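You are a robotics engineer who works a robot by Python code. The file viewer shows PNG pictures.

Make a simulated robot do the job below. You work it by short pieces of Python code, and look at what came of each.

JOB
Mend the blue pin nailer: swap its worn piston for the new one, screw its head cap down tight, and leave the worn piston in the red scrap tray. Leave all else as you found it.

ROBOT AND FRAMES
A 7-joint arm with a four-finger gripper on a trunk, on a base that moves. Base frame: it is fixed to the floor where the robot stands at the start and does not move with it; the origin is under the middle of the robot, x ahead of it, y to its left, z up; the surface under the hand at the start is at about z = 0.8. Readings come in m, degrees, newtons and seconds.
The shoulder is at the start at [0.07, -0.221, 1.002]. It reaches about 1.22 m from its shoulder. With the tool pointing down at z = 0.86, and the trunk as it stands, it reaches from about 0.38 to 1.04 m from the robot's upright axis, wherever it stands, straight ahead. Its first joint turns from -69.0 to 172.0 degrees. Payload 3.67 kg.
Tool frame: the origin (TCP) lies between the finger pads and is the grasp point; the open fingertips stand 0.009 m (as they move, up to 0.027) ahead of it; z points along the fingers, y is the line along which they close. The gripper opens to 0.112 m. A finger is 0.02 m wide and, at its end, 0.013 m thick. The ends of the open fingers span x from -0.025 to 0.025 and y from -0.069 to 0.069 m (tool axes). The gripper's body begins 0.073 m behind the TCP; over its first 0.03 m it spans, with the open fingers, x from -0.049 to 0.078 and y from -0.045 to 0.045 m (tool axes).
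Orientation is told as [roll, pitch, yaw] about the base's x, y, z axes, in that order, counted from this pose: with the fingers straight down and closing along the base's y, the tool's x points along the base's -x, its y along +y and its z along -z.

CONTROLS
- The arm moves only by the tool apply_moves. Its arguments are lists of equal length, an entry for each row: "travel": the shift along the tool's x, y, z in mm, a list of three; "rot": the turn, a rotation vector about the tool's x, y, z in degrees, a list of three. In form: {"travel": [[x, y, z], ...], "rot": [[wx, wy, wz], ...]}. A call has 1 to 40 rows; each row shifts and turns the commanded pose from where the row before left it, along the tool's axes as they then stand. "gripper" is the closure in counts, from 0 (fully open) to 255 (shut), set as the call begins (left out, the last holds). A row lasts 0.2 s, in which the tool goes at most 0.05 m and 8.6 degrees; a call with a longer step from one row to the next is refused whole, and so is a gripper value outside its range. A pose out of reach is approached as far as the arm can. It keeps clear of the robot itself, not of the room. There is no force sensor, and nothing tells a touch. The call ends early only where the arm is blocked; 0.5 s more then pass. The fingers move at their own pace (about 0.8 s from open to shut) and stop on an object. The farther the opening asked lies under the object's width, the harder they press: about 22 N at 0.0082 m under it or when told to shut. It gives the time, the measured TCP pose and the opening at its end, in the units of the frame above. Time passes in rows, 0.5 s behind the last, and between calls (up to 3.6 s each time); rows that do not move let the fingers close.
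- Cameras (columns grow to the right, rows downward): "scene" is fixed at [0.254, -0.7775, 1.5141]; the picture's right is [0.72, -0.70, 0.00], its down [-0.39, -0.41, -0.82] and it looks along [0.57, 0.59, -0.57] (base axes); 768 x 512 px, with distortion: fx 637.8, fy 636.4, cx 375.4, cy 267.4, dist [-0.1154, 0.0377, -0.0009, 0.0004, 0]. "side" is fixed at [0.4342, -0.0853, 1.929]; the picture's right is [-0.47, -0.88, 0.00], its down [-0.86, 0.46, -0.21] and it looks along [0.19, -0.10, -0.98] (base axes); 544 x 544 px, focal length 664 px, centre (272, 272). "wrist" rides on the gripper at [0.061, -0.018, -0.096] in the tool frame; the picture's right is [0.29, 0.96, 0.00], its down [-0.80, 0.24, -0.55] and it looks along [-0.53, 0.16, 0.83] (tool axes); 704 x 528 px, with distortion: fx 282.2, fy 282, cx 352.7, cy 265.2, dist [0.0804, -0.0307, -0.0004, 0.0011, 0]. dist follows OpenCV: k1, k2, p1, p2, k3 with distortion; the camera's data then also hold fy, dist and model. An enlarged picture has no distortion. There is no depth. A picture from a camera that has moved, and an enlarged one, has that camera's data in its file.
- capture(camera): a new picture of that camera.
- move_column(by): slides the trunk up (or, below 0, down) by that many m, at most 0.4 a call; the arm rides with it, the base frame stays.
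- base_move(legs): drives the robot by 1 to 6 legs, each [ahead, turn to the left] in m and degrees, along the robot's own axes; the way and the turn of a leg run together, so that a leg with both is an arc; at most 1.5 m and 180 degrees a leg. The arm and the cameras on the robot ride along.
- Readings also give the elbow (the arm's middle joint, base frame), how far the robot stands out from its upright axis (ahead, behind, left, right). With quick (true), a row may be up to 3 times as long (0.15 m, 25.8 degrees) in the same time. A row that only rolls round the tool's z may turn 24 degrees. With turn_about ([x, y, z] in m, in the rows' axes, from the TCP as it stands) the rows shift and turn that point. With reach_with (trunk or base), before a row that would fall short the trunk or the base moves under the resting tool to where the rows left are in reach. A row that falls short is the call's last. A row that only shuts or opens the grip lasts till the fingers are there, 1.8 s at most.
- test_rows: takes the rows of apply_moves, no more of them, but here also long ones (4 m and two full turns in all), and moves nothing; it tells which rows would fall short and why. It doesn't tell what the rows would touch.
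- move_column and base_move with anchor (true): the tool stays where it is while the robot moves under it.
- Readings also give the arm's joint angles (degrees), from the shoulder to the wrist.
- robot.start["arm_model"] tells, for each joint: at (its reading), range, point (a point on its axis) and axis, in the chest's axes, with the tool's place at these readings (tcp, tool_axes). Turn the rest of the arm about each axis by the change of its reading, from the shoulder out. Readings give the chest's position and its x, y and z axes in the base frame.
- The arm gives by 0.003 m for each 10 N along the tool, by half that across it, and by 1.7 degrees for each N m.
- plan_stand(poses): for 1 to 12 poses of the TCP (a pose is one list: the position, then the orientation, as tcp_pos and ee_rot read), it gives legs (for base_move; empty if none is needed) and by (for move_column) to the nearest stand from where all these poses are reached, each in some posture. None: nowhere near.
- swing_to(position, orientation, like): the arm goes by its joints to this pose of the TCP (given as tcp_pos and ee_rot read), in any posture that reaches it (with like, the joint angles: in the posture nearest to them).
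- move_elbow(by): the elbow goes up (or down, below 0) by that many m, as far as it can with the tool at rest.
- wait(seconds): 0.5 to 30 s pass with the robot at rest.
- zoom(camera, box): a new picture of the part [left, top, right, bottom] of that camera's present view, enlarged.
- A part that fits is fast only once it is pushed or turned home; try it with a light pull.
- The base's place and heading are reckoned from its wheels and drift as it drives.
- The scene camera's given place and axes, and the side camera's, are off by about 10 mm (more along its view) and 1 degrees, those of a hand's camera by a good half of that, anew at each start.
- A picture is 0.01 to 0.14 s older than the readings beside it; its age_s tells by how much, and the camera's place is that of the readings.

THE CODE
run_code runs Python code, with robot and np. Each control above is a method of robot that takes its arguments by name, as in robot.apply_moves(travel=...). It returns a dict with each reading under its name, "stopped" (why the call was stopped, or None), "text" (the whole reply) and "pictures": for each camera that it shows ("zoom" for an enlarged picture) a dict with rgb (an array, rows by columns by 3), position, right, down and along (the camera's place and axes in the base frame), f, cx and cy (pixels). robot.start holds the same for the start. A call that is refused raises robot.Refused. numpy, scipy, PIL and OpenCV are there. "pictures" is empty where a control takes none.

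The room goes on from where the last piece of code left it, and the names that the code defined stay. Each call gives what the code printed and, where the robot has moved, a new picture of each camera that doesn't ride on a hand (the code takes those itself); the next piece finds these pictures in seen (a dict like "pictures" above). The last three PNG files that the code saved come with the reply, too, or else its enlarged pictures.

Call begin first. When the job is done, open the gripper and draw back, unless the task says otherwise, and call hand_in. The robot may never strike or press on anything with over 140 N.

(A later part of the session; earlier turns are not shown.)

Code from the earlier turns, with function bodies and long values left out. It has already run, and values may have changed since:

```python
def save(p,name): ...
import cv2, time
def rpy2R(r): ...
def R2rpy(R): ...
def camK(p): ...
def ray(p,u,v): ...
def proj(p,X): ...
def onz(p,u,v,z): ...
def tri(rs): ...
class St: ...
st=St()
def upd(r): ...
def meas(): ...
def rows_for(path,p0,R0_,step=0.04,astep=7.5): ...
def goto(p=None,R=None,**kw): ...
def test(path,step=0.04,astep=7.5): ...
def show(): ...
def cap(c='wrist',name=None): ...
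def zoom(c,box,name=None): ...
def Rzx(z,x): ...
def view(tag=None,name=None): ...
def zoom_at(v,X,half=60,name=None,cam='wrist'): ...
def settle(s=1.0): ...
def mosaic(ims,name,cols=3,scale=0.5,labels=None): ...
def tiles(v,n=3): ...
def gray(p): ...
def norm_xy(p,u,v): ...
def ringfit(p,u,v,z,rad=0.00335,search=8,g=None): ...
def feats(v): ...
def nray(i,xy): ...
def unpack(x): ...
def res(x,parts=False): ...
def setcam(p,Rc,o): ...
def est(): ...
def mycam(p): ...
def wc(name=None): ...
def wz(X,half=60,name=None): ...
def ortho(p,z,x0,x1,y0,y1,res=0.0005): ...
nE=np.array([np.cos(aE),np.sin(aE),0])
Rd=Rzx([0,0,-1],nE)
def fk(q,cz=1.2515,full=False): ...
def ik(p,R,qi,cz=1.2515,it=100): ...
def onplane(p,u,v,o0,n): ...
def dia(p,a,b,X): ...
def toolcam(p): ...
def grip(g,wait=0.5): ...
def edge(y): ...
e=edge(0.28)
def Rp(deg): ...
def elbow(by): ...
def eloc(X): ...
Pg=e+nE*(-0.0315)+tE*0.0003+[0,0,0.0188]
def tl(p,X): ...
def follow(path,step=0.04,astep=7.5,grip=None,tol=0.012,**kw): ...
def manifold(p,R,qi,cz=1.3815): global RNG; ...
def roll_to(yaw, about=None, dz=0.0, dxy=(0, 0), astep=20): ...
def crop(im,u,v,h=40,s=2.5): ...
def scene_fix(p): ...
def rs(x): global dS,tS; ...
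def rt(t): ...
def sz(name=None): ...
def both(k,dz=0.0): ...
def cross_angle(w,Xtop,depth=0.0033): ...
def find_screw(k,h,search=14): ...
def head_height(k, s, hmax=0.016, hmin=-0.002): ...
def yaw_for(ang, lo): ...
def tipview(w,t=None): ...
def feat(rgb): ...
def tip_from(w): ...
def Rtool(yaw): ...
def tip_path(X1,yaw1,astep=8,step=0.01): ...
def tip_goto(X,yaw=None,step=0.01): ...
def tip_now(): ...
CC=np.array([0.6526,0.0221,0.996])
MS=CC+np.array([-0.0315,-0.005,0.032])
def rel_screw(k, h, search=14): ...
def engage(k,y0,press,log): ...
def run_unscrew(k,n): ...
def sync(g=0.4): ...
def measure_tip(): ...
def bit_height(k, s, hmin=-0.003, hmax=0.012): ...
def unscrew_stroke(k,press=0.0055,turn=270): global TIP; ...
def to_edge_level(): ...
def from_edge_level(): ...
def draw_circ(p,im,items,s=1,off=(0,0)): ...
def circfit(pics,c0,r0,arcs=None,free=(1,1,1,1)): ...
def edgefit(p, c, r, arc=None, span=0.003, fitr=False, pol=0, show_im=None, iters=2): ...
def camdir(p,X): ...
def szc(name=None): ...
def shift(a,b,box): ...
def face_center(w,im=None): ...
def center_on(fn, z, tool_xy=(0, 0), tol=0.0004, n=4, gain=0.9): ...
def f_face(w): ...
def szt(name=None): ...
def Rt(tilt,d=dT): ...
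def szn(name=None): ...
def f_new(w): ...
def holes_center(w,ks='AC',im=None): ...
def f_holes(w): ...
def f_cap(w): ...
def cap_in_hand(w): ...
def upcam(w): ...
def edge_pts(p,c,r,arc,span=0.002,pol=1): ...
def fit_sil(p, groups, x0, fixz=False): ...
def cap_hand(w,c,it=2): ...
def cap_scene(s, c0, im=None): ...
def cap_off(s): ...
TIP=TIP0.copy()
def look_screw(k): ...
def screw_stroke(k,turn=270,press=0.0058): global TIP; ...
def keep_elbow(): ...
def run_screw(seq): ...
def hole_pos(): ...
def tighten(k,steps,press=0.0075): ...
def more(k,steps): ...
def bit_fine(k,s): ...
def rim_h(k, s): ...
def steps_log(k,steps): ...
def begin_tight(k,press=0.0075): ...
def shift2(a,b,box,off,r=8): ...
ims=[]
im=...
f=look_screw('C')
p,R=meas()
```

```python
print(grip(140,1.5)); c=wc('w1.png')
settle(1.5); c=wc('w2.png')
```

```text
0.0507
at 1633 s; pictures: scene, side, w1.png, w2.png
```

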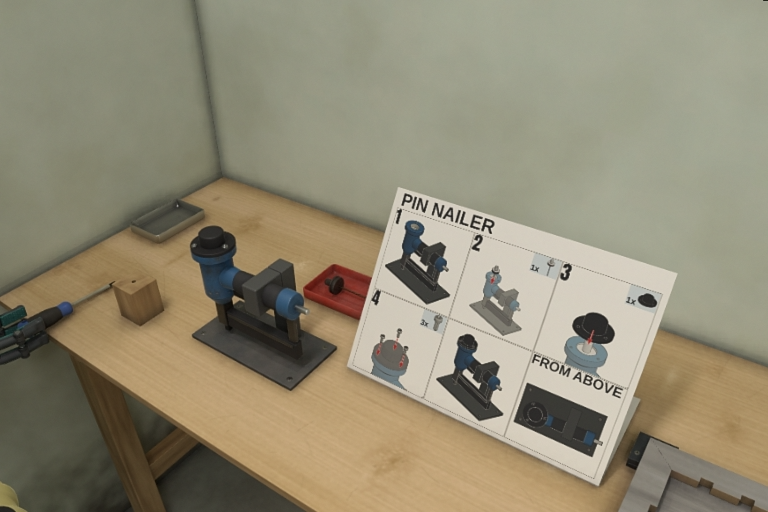

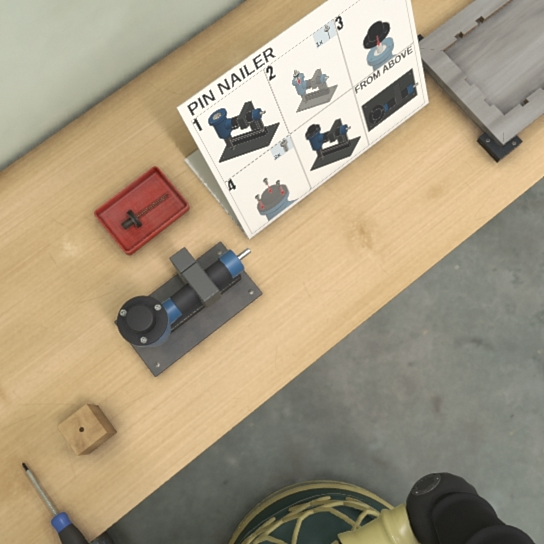

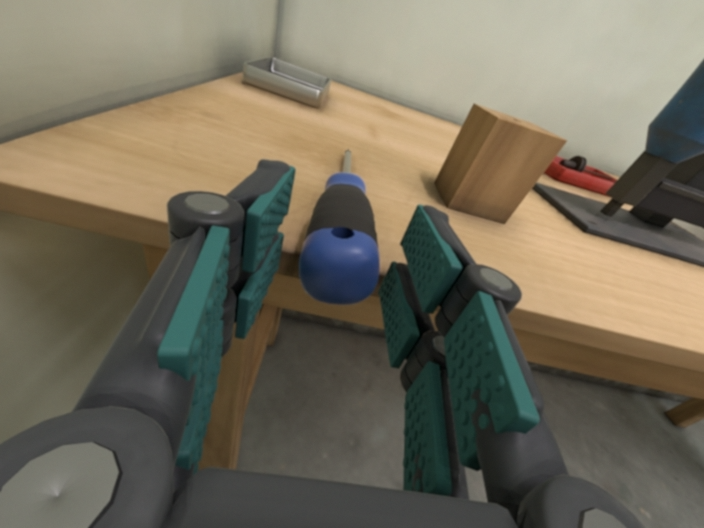

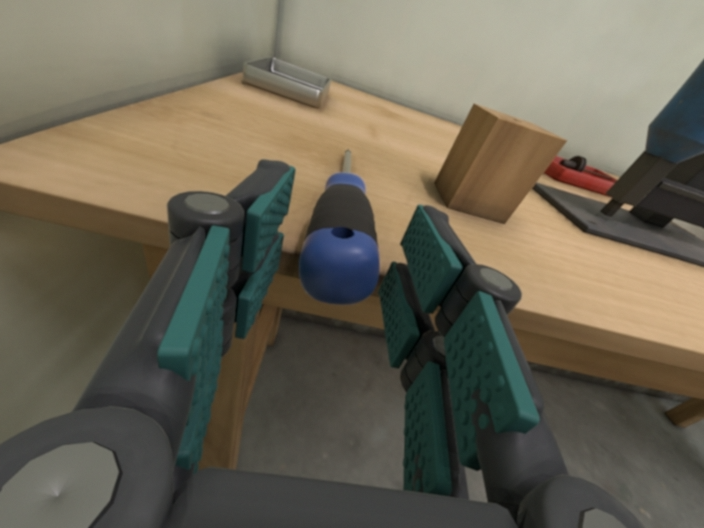

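```python
goto(st.p-st.R[:,2]*0.055,step=0.012)
goto(st.p+[0,0,0.09]); goto(e-nE*0.01+[0,0,0.13],Rp(72)); from_edge_level()
grip(110,0.3)
goto(e+[0,0,0.10],Rd); settle(); show()
c=wc('w1.png')
im=cv2.imread('w1.png')
for s in np.arange(-0.04,0.17,0.02):
    z=0.018 if s<0.07 else 0.008
    uv=proj(c,e+nE*s+[0,0,z])[0]; cv2.circle(im,(int(uv[0]),int(uv[1])),2,(0,0,255),-1)
cv2.imwrite('w1.png',im)
```

```text
t 1637.1 tcp [0.4861 0.2935 0.9708] rpy [   0.2   55.1 -169.1] err mm [-0.823  -1.4905  0.    ] deg [-0.09 -0.12 -0.06] w 0.0507 q [19.3, -1.4, 105.5, 113.9, -31.0, 94.1, 57.2] elbow [0.2514, -0.1762, 0.8981]
t 1639.5 tcp [0.486  0.2935 0.9705] rpy [   0.1   55.1 -169.1] err mm [-0.923  -1.4905 -0.3   ] deg [-0.04 -0.11  0.02] w 0.0507 q [57.4, -0.6, 76.7, 113.9, 0.8, 105.2, 97.5] elbow [0.5039, -0.1784, 1.0974]
t 1641.4 tcp [0.4864 0.293  0.9708] rpy [   0.2   55.  -169.1] err mm [-0.523  -1.9905  0.    ] deg [-0.11 -0.02 -0.06] w 0.0507 q [81.1, -10.0, 60.1, 114.0, 22.9, 99.5, 124.7] elbow [0.5705, -0.0997, 1.2862]
t 1643.7 tcp [0.5079 0.3    1.2003] rpy [  -0.1    0.1 -169. ] err mm [ 1.3313  1.2619 -0.5   ] deg [ 0.12 -0.08  0.2 ] w 0.0507 q [86.5, -1.6, 96.3, 102.9, 87.9, 97.1, 93.2] elbow [0.5919, -0.1688, 1.3649]
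Traceback (most recent call last):
  File "code113", line 3, in <module>
    grip(110,0.3)
    ~~~~^^^^^^^^^
  File "code21", line 4, in grip
    if wait: settle(wait)
             ~~~~~~^^^^^^
  File "code9", line 9, in settle
    def settle(s=1.0): return upd(robot.wait(seconds=s))
                                  ~~~~~~~~~~^^^^^^^^^^^
Refused: 0.3 is not a number from 0.5 to 30
at 1644 s; pictures: scene, side
```

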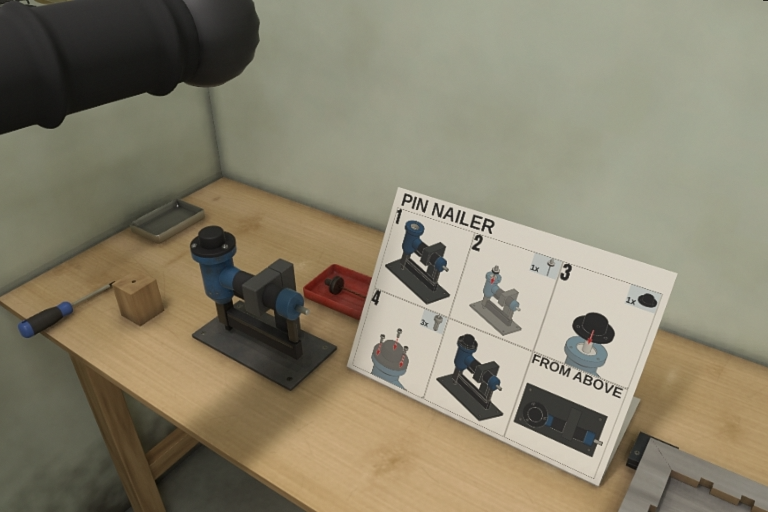

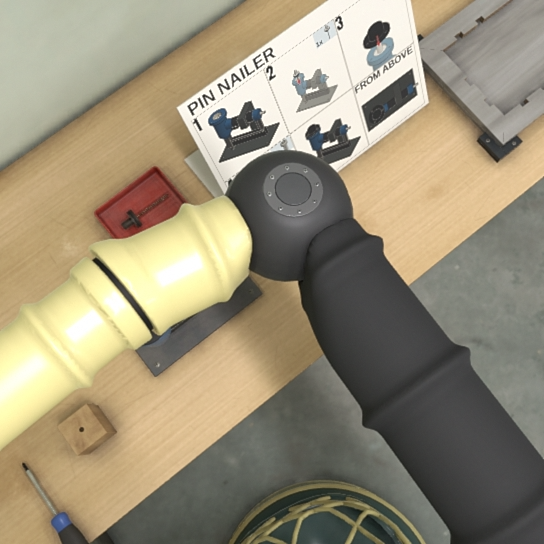

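```python
goto(e+nE*0.03+[0,0,0.22],Rd); show()
goto(e+[0,0,0.10],Rd); settle(); show()
c=wc('w1.png')
im=cv2.imread('w1.png')
for s in np.arange(-0.04,0.17,0.02):
    z=0.018 if s<0.07 else 0.008
    uv=proj(c,e+nE*s+[0,0,z])[0]; cv2.circle(im,(int(uv[0]),int(uv[1])),2,(0,0,255),-1)
cv2.imwrite('w1.png',im)
```

```text
t 1645.7 tcp [0.4353 0.2857 1.0197] rpy [  -0.1    0.1 -169. ] err mm [-2.5086  0.0786 -1.1   ] deg [ 0.12 -0.08  0.2 ] w 0.0636 q [76.9, -1.1, 83.7, 109.1, 75.6, 88.8, 100.1] elbow [0.5786, -0.1738, 1.2628]
t 1647.9 tcp [0.4078 0.2817 0.9004] rpy [  -0.1    0.1 -169. ] err mm [-0.54  1.7  -0.4 ] deg [ 0.12 -0.08  0.2 ] w 0.0636 q [69.7, -1.6, 75.5, 106.2, 66.4, 83.1, 100.8] elbow [0.5551, -0.1728, 1.1943]
at 1648 s; pictures: scene, side, w1.png
```

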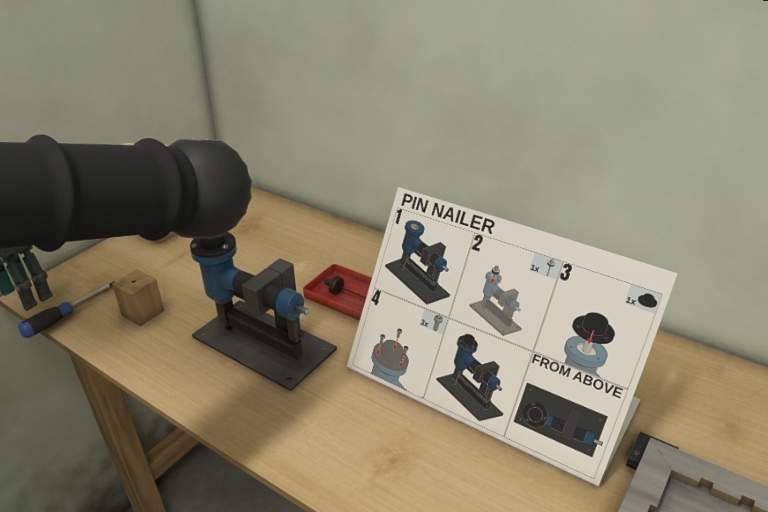

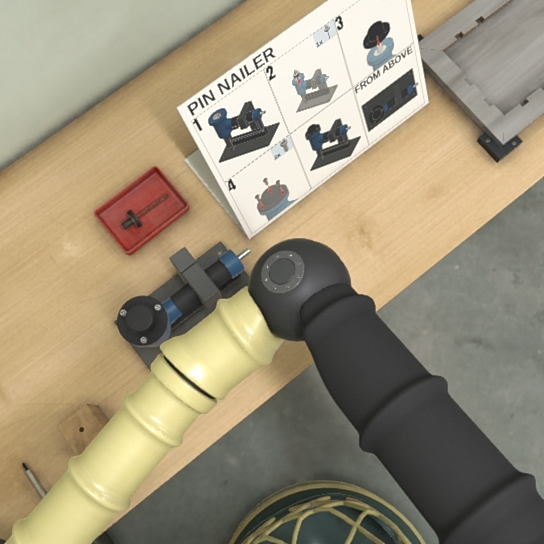

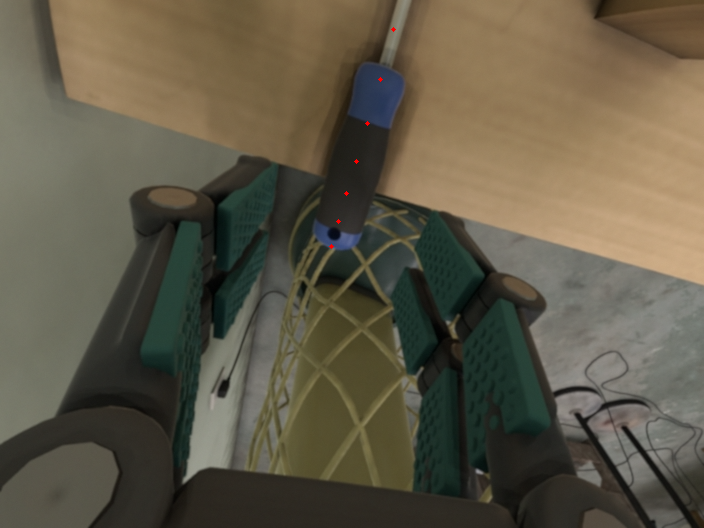

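```python
goto(e+[0,0,0.05],Rd,step=0.02); settle(0.5); sync(0.6)
goto(e+[0,0,0.0292],Rd,step=0.008); settle(); show()
c=wc('w1.png')
print(grip(165,0.5)); print(grip(255,1.0))
c=wc('w2.png')
goto(st.p+[0,0,0.03],step=0.008); settle(); show()
c=wc('w3.png')
```

```text
t 1651.4 tcp [0.4115 0.28   0.8305] rpy [  -0.1    0.1 -169. ] err mm [3.16 0.   0.5 ] deg [ 0.12 -0.08  0.2 ] w 0.0636 q [66.2, -1.8, 71.2, 101.5, 62.5, 78.6, 99.1] elbow [0.5405, -0.1655, 1.1644]
0.0395
0.0334
t 1656.2 tcp [0.4109 0.2796 0.8597] rpy [   0.     0.1 -169.4] err mm [ 2.56 -0.4  -0.3 ] deg [ 0.02 -0.1  -0.2 ] w 0.0334 q [67.5, -1.5, 73.1, 103.7, 64.0, 80.7, 100.2] elbow [0.5438, -0.1737, 1.171]
at 1656 s; pictures: scene, side, w1.png, w2.png, w3.png
```

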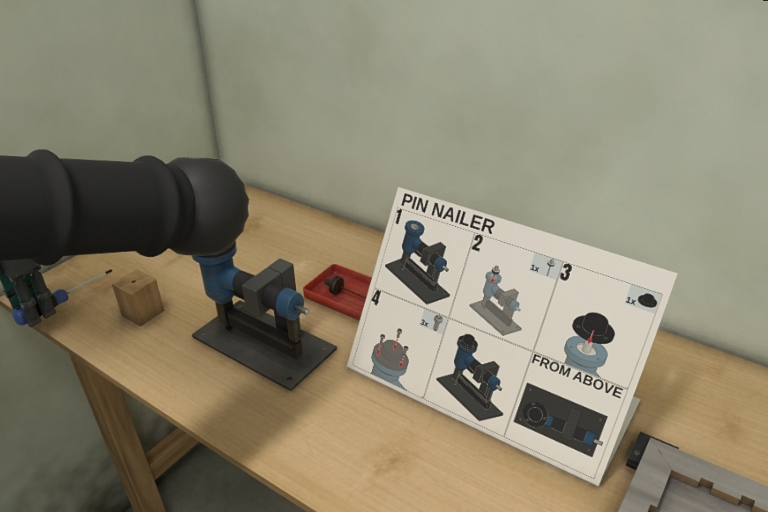

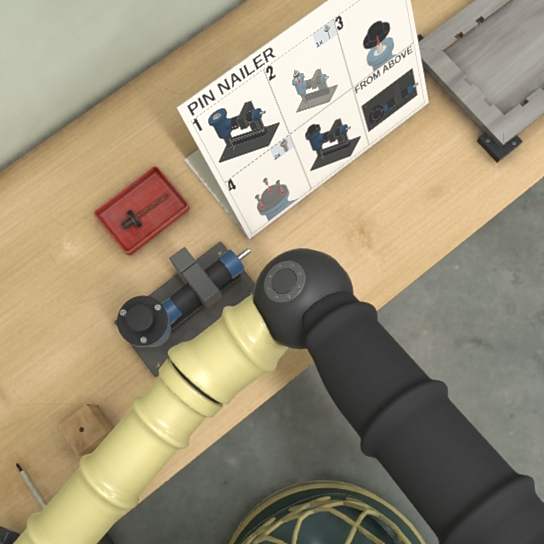

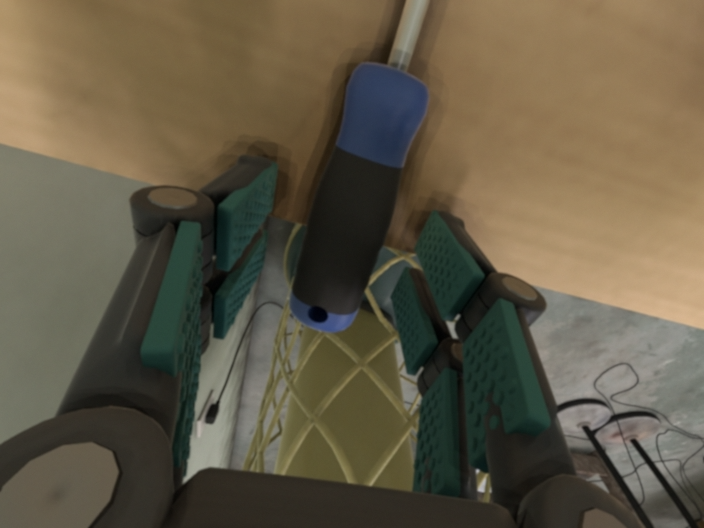

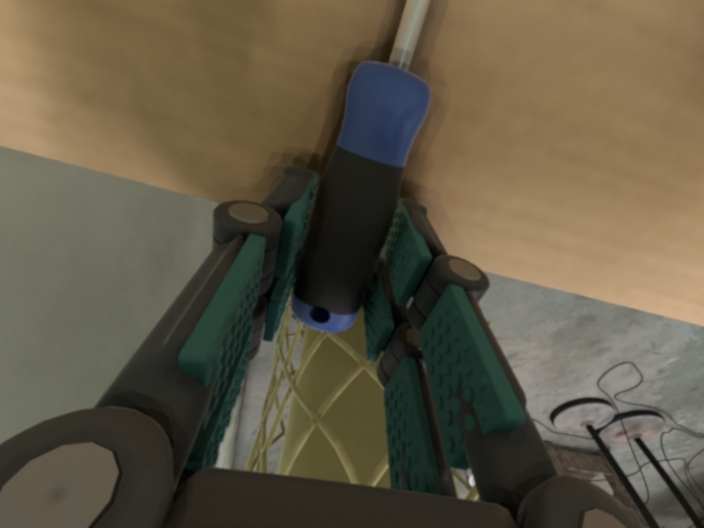

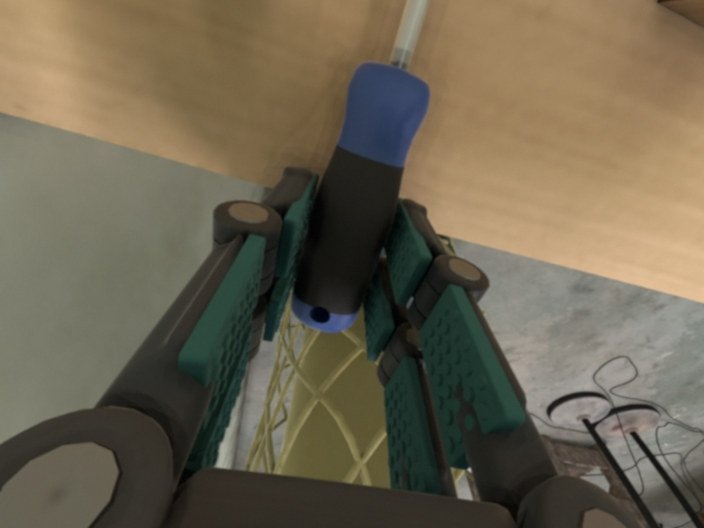

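```python
goto([st.p[0],st.p[1],1.02],Rd)
goto([0.64,0.26,1.02],Rd); show()
goto([0.70,0.25,1.02],[0,0,-125]); goto([0.72,0.22,1.02],[0,0,-83.4]); show()
goto([0.7698,0.152,0.96],[0,0,-83.4]); settle(); show()
c=wc('w1.png')
```

```text
t 1659.0 tcp [0.6414 0.2587 1.0175] rpy [  -0.1    0.  -169.4] err mm [ 1.4 -1.3 -2.5] deg [ 0.1   0.02 -0.2 ] w 0.0334 q [78.7, 3.5, 86.7, 89.8, 78.8, 86.0, 76.5] elbow [0.5816, -0.2147, 1.2803]
t 1662.3 tcp [0.7194 0.2193 1.0184] rpy [  0.   -0.2 -83.3] err mm [-0.6 -0.7 -1.6] deg [-0.2  -0.02  0.1 ] w 0.0334 q [82.3, 5.6, 83.4, 82.5, 83.2, 82.0, -18.7] elbow [0.5858, -0.2356, 1.3132]
t 1664.5 tcp [0.7691 0.1476 0.9598] rpy [  0.   -0.1 -83.6] err mm [-0.7 -4.4 -0.2] deg [-0.1  -0.01 -0.2 ] w 0.0334 q [79.2, 10.4, 81.8, 79.1, 81.2, 78.3, -26.1] elbow [0.5766, -0.2833, 1.2835]
at 1664 s; pictures: scene, side, w1.png
```

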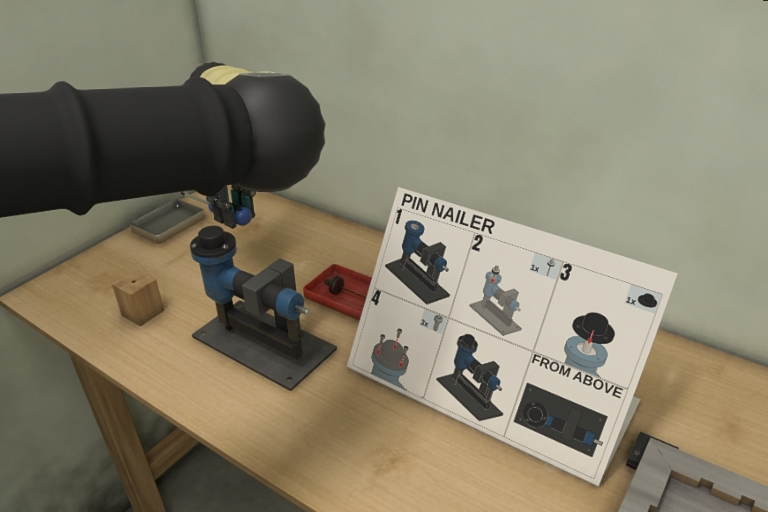

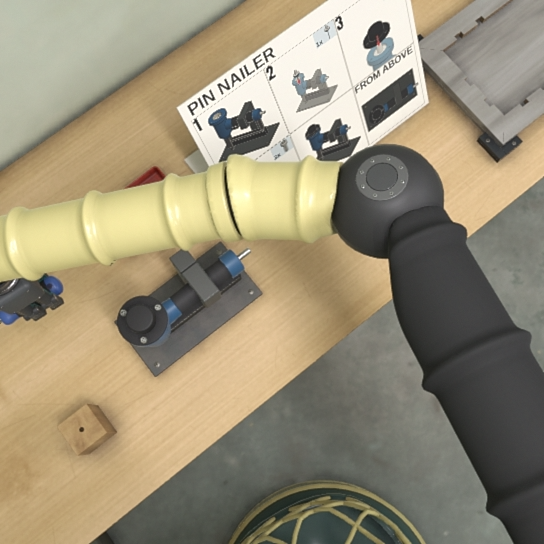

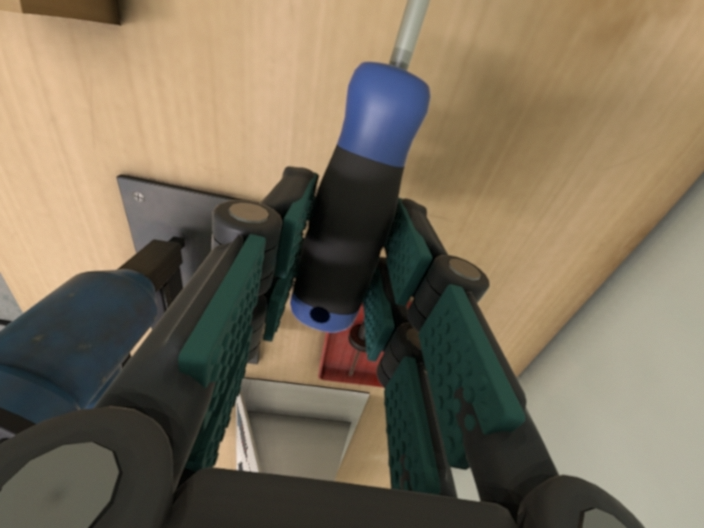

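```python
goto([0.7698,0.152,0.89],[0,0,-83.4],step=0.025); settle(0.5); show(); sync(0.6)
goto([0.7698,0.152,0.845],[0,0,-83.4],step=0.012); settle(0.5); show()
c=wc('w1.png')
```

```text
t 1665.9 tcp [0.7705 0.1493 0.889 ] rpy [  0.   -0.2 -83.6] err mm [ 0.7 -2.7 -1. ] deg [-0.2  -0.02 -0.2 ] w 0.0334 q [75.4, 8.9, 79.7, 74.9, 78.8, 74.5, -27.6] elbow [0.5715, -0.2663, 1.2477]
t 1667.7 tcp [0.7701 0.1518 0.8456] rpy [  0.   -0.1 -83.6] err mm [ 0.3 -0.2  0.6] deg [-0.1  -0.01 -0.2 ] w 0.0334 q [73.0, 7.4, 78.2, 71.4, 77.8, 71.9, -28.7] elbow [0.5651, -0.2527, 1.2266]
at 1668 s; pictures: scene, side, w1.png
```

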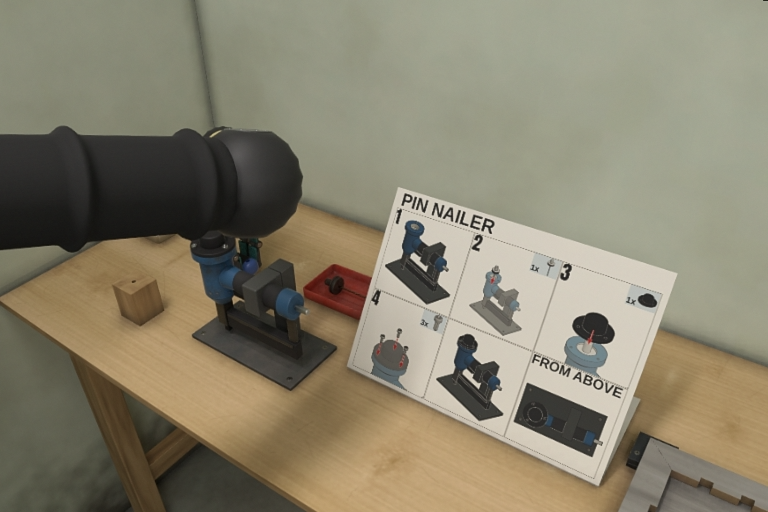

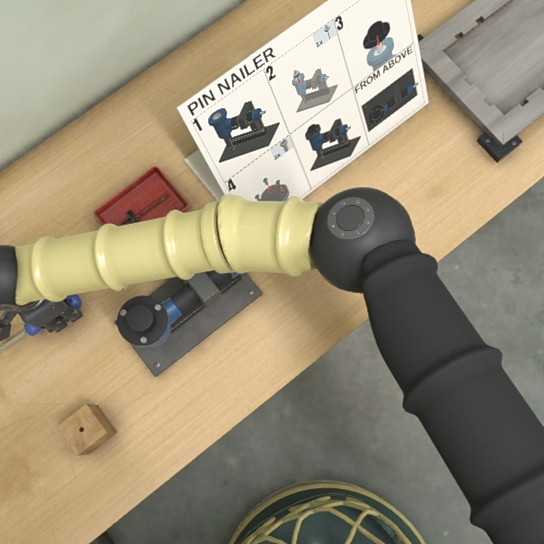

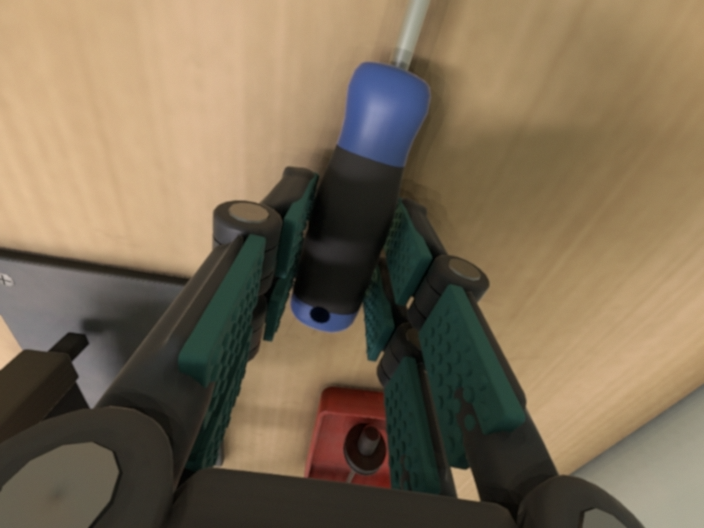

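```python
goto([0.7698,0.152,0.830],[0,0,-83.4],step=0.005); settle(0.8); show()
print(grip(170,1.0)); c=wc('w1.png')
print(grip(140,1.0)); print(grip(100,1.0)); c=wc('w2.png')
settle(1.5); c=wc('w3.png')
```

```text
t 1669.4 tcp [0.7699 0.1516 0.8303] rpy [  0.   -0.1 -83.6] err mm [ 0.1 -0.4  0.3] deg [-0.1  -0.01 -0.2 ] w 0.0334 q [72.2, 7.0, 77.7, 70.3, 77.4, 71.0, -29.1] elbow [0.5641, -0.2495, 1.218]
0.037
0.0502
0.0684
at 1676 s; pictures: scene, side, w1.png, w2.png, w3.png
```

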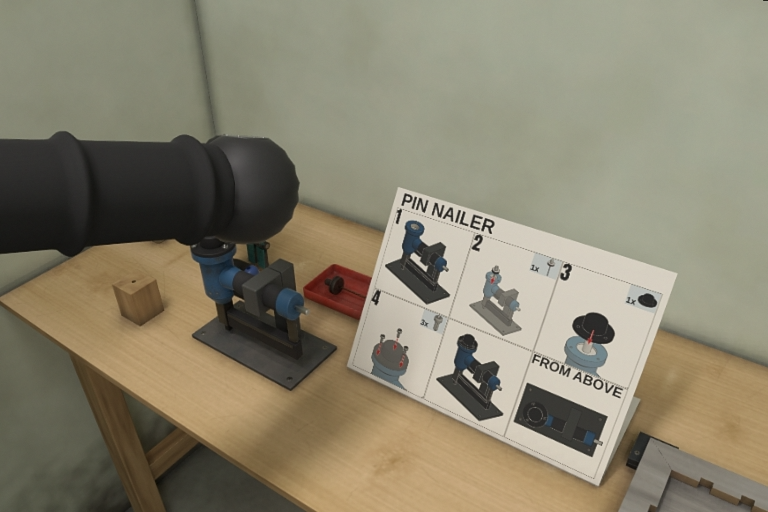

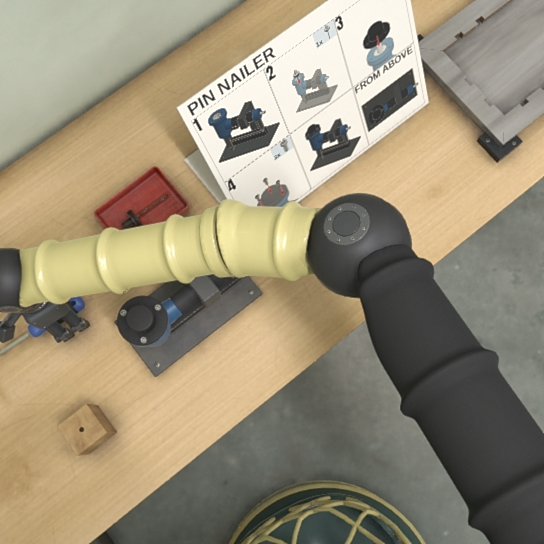

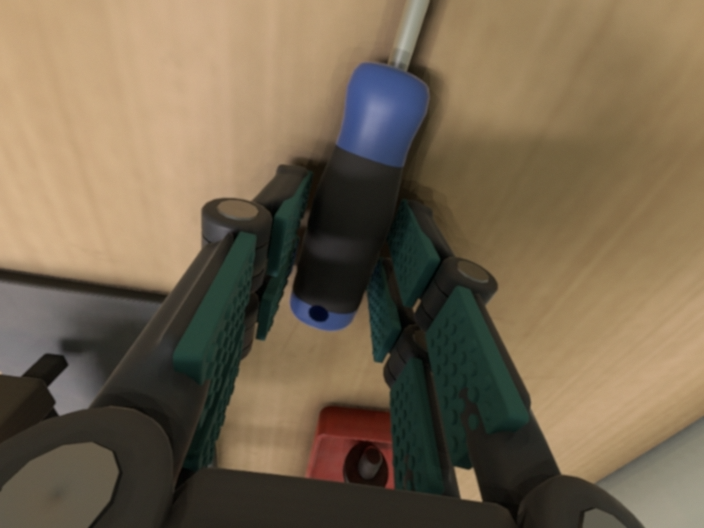

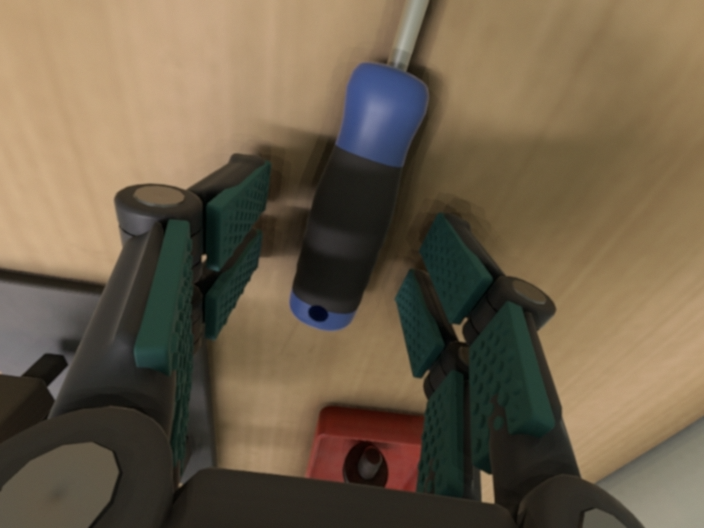

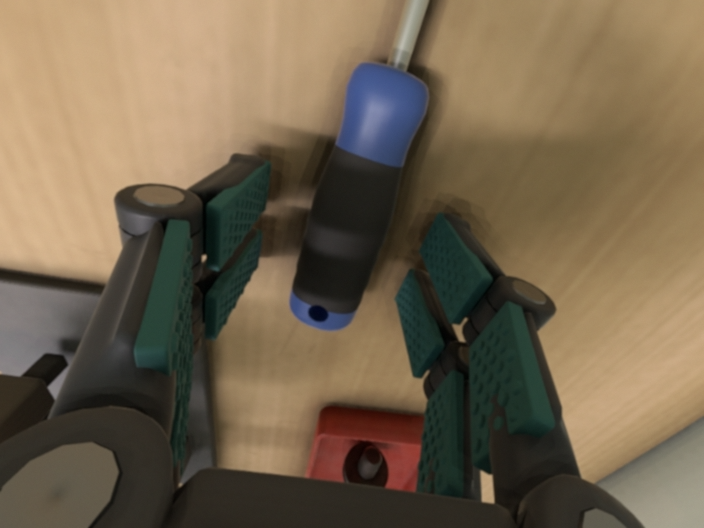

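```python
goto(st.p+[0,0,0.05],step=0.015)
goto([0.7698,0.152,1.15],[0,0,-83.4]); grip(0,0.5)
goto([0.66,0.02,1.13],[0,0,-120]); settle(); show()
c=wc('w1.png')
wz(CC+[0,0,0.008],75,'w2.png')
sz('s1.png')
```

```text
t 1683.3 tcp [0.6614 0.0197 1.131 ] rpy [  -0.3   -0.2 -120. ] err mm [ 1.4 -0.3  1. ] deg [-0.02  0.36 -0.  ] w 0.1115 q [91.5, 29.4, 86.9, 109.1, 90.8, 87.4, 19.6] elbow [0.5387, -0.4443, 1.3758]
at 1683 s; pictures: scene, side, w1.png, w2.png, s1.png
```

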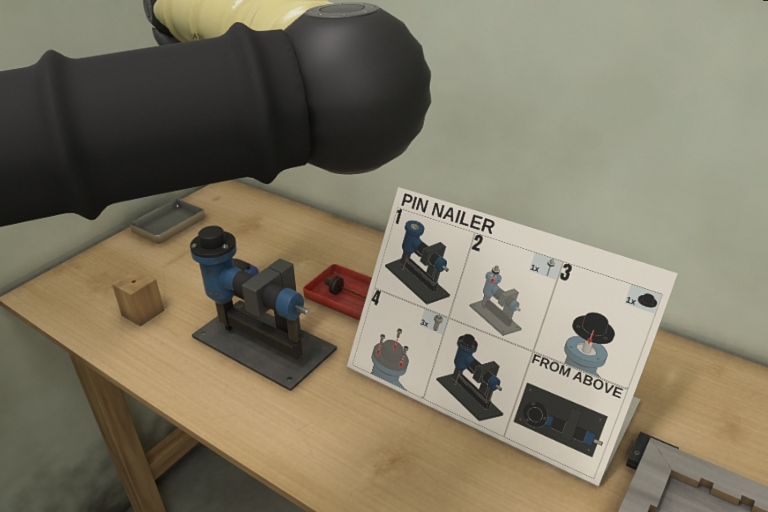

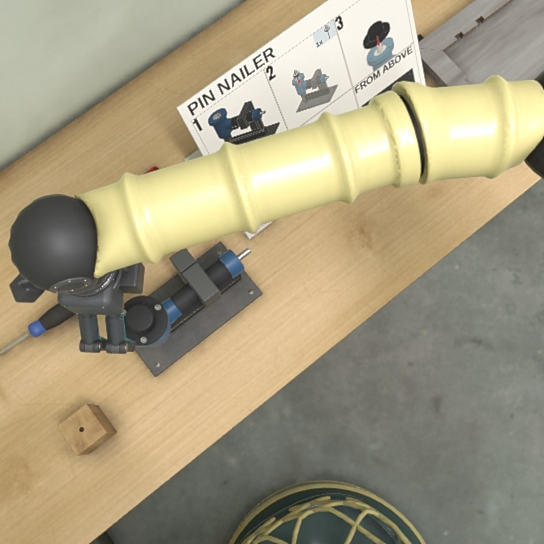

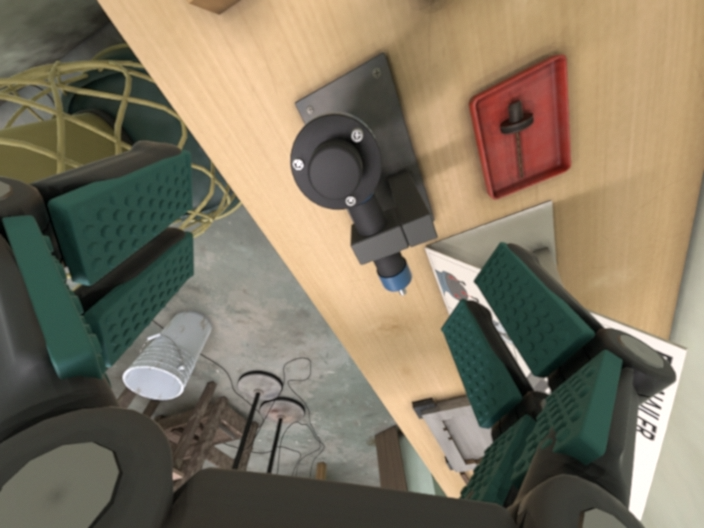

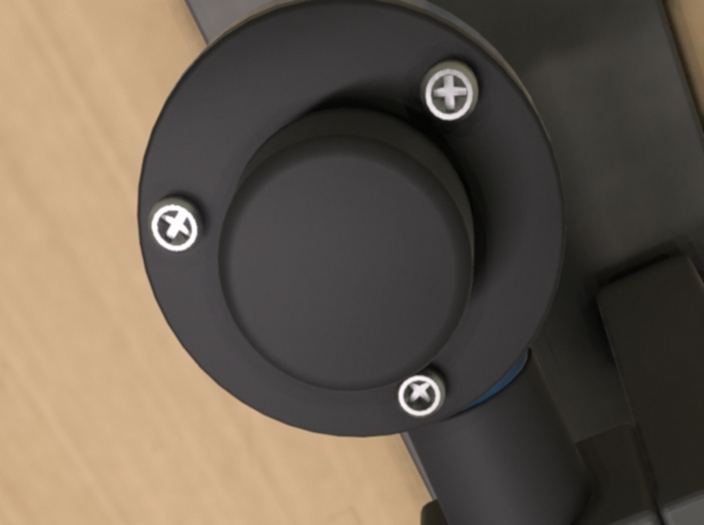

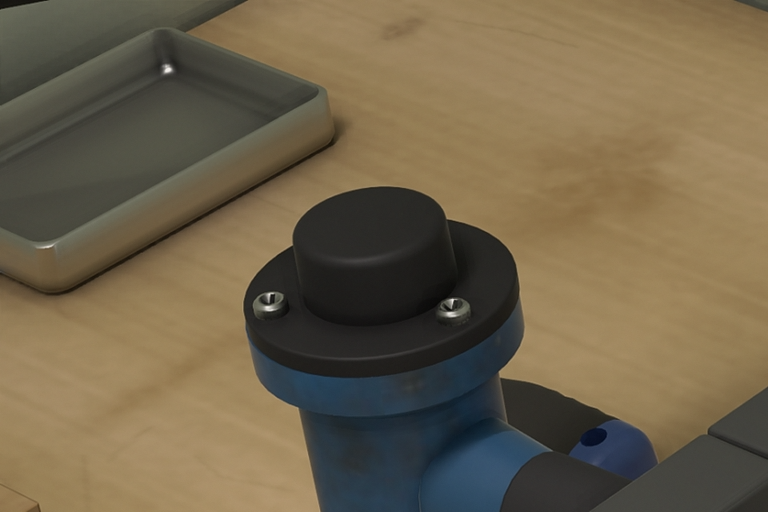

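```python
goto([0.60,0.08,1.21],[0,0,-120]); goto([0.45,0.22,1.21],[0,0,-140]); settle(); show()
from PIL import Image
a=robot.start['pictures']; 
s=robot.capture(camera='side')['pictures']['side']['rgb']; k=robot.capture(camera='scene')['pictures']['scene']['rgb']
Image.fromarray(np.hstack([a['side']['rgb'],s]).astype(np.uint8)).save('cmp1.png')
Image.fromarray(np.vstack([a['scene']['rgb'],k]).astype(np.uint8)).save('cmp2.png')
```

```text
t 1687.8 tcp [0.4494 0.2213 1.2119] rpy [  -0.1    0.  -139.9] err mm [-0.6  1.3  1.9] deg [0.08 0.06 0.1 ] w 0.1115 q [99.3, 6.1, 90.1, 116.9, 99.0, 86.7, 70.4] elbow [0.5845, -0.24, 1.4548]
at 1688 s; pictures: scene, side, cmp1.png, cmp2.png
```

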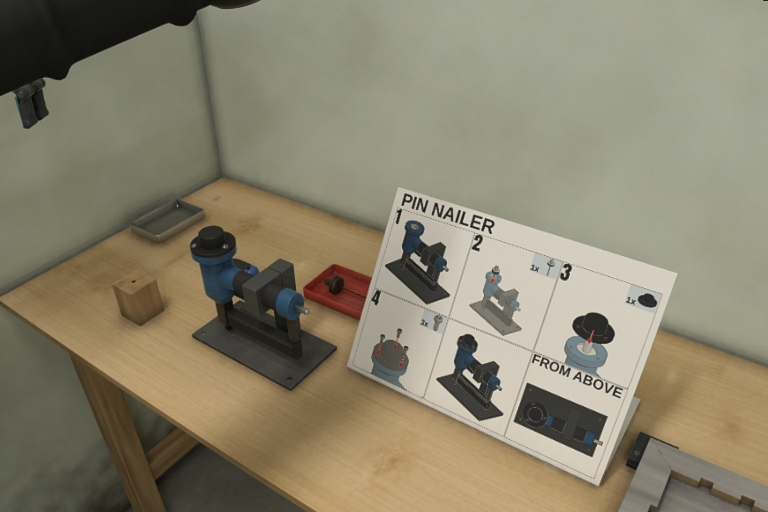

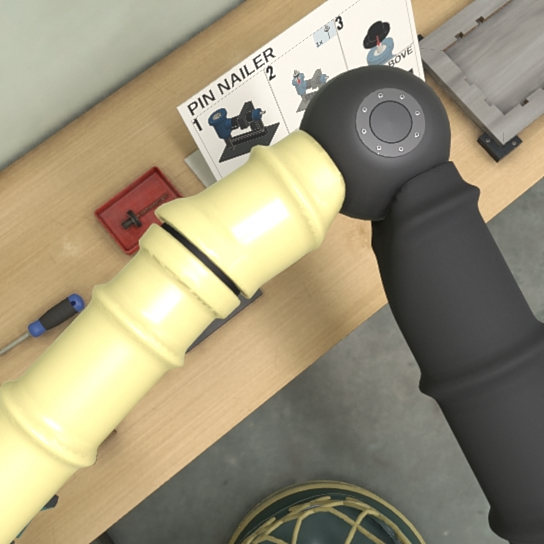

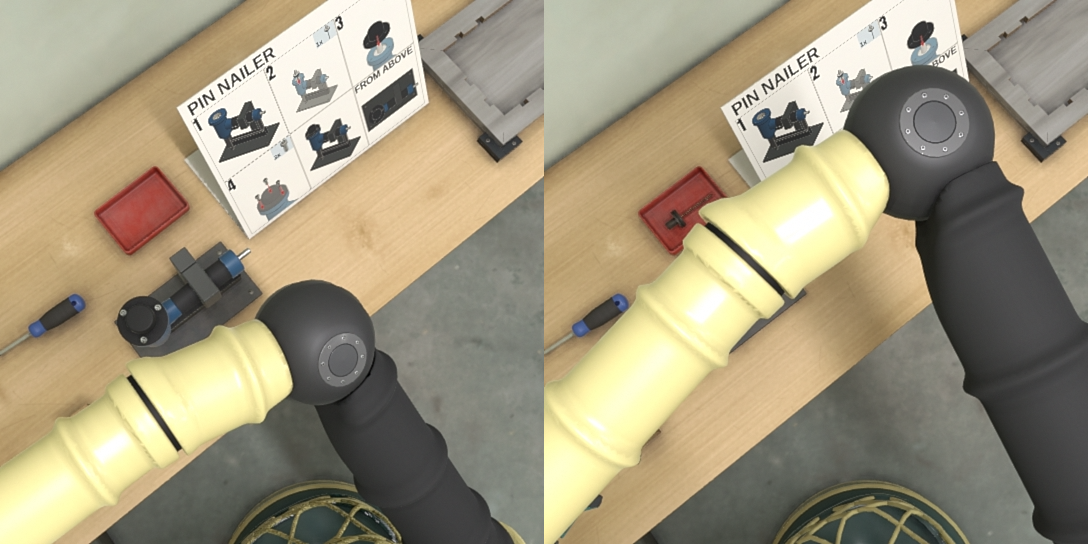

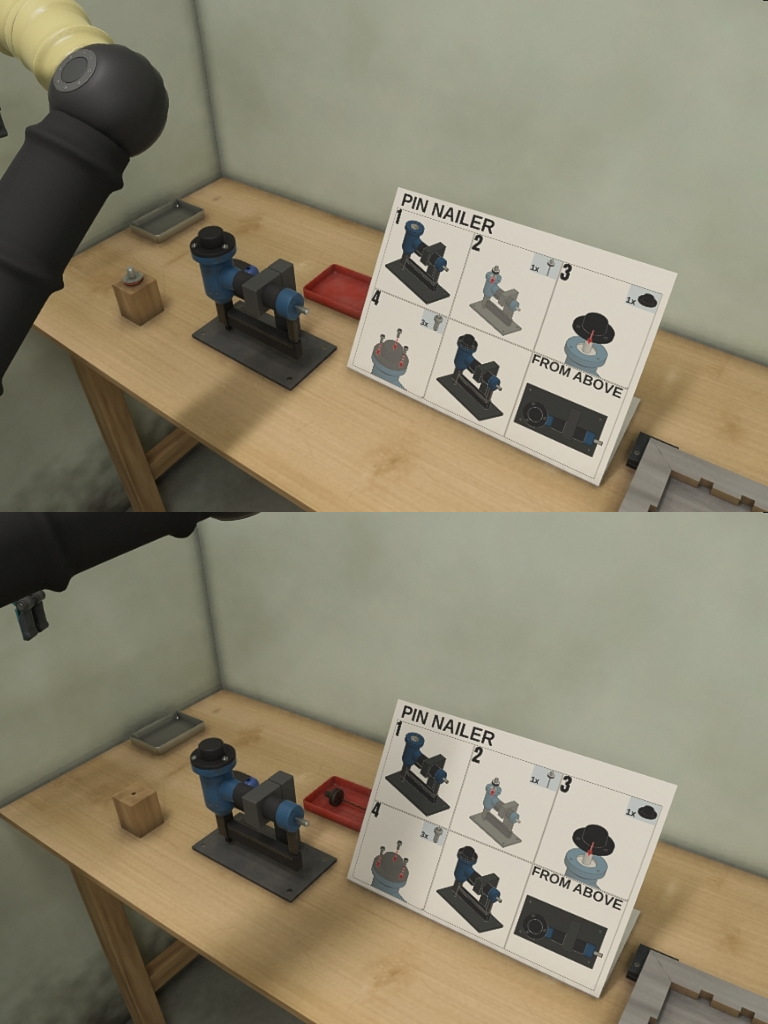

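Request:
hand_in()

```text
Handed in.
```

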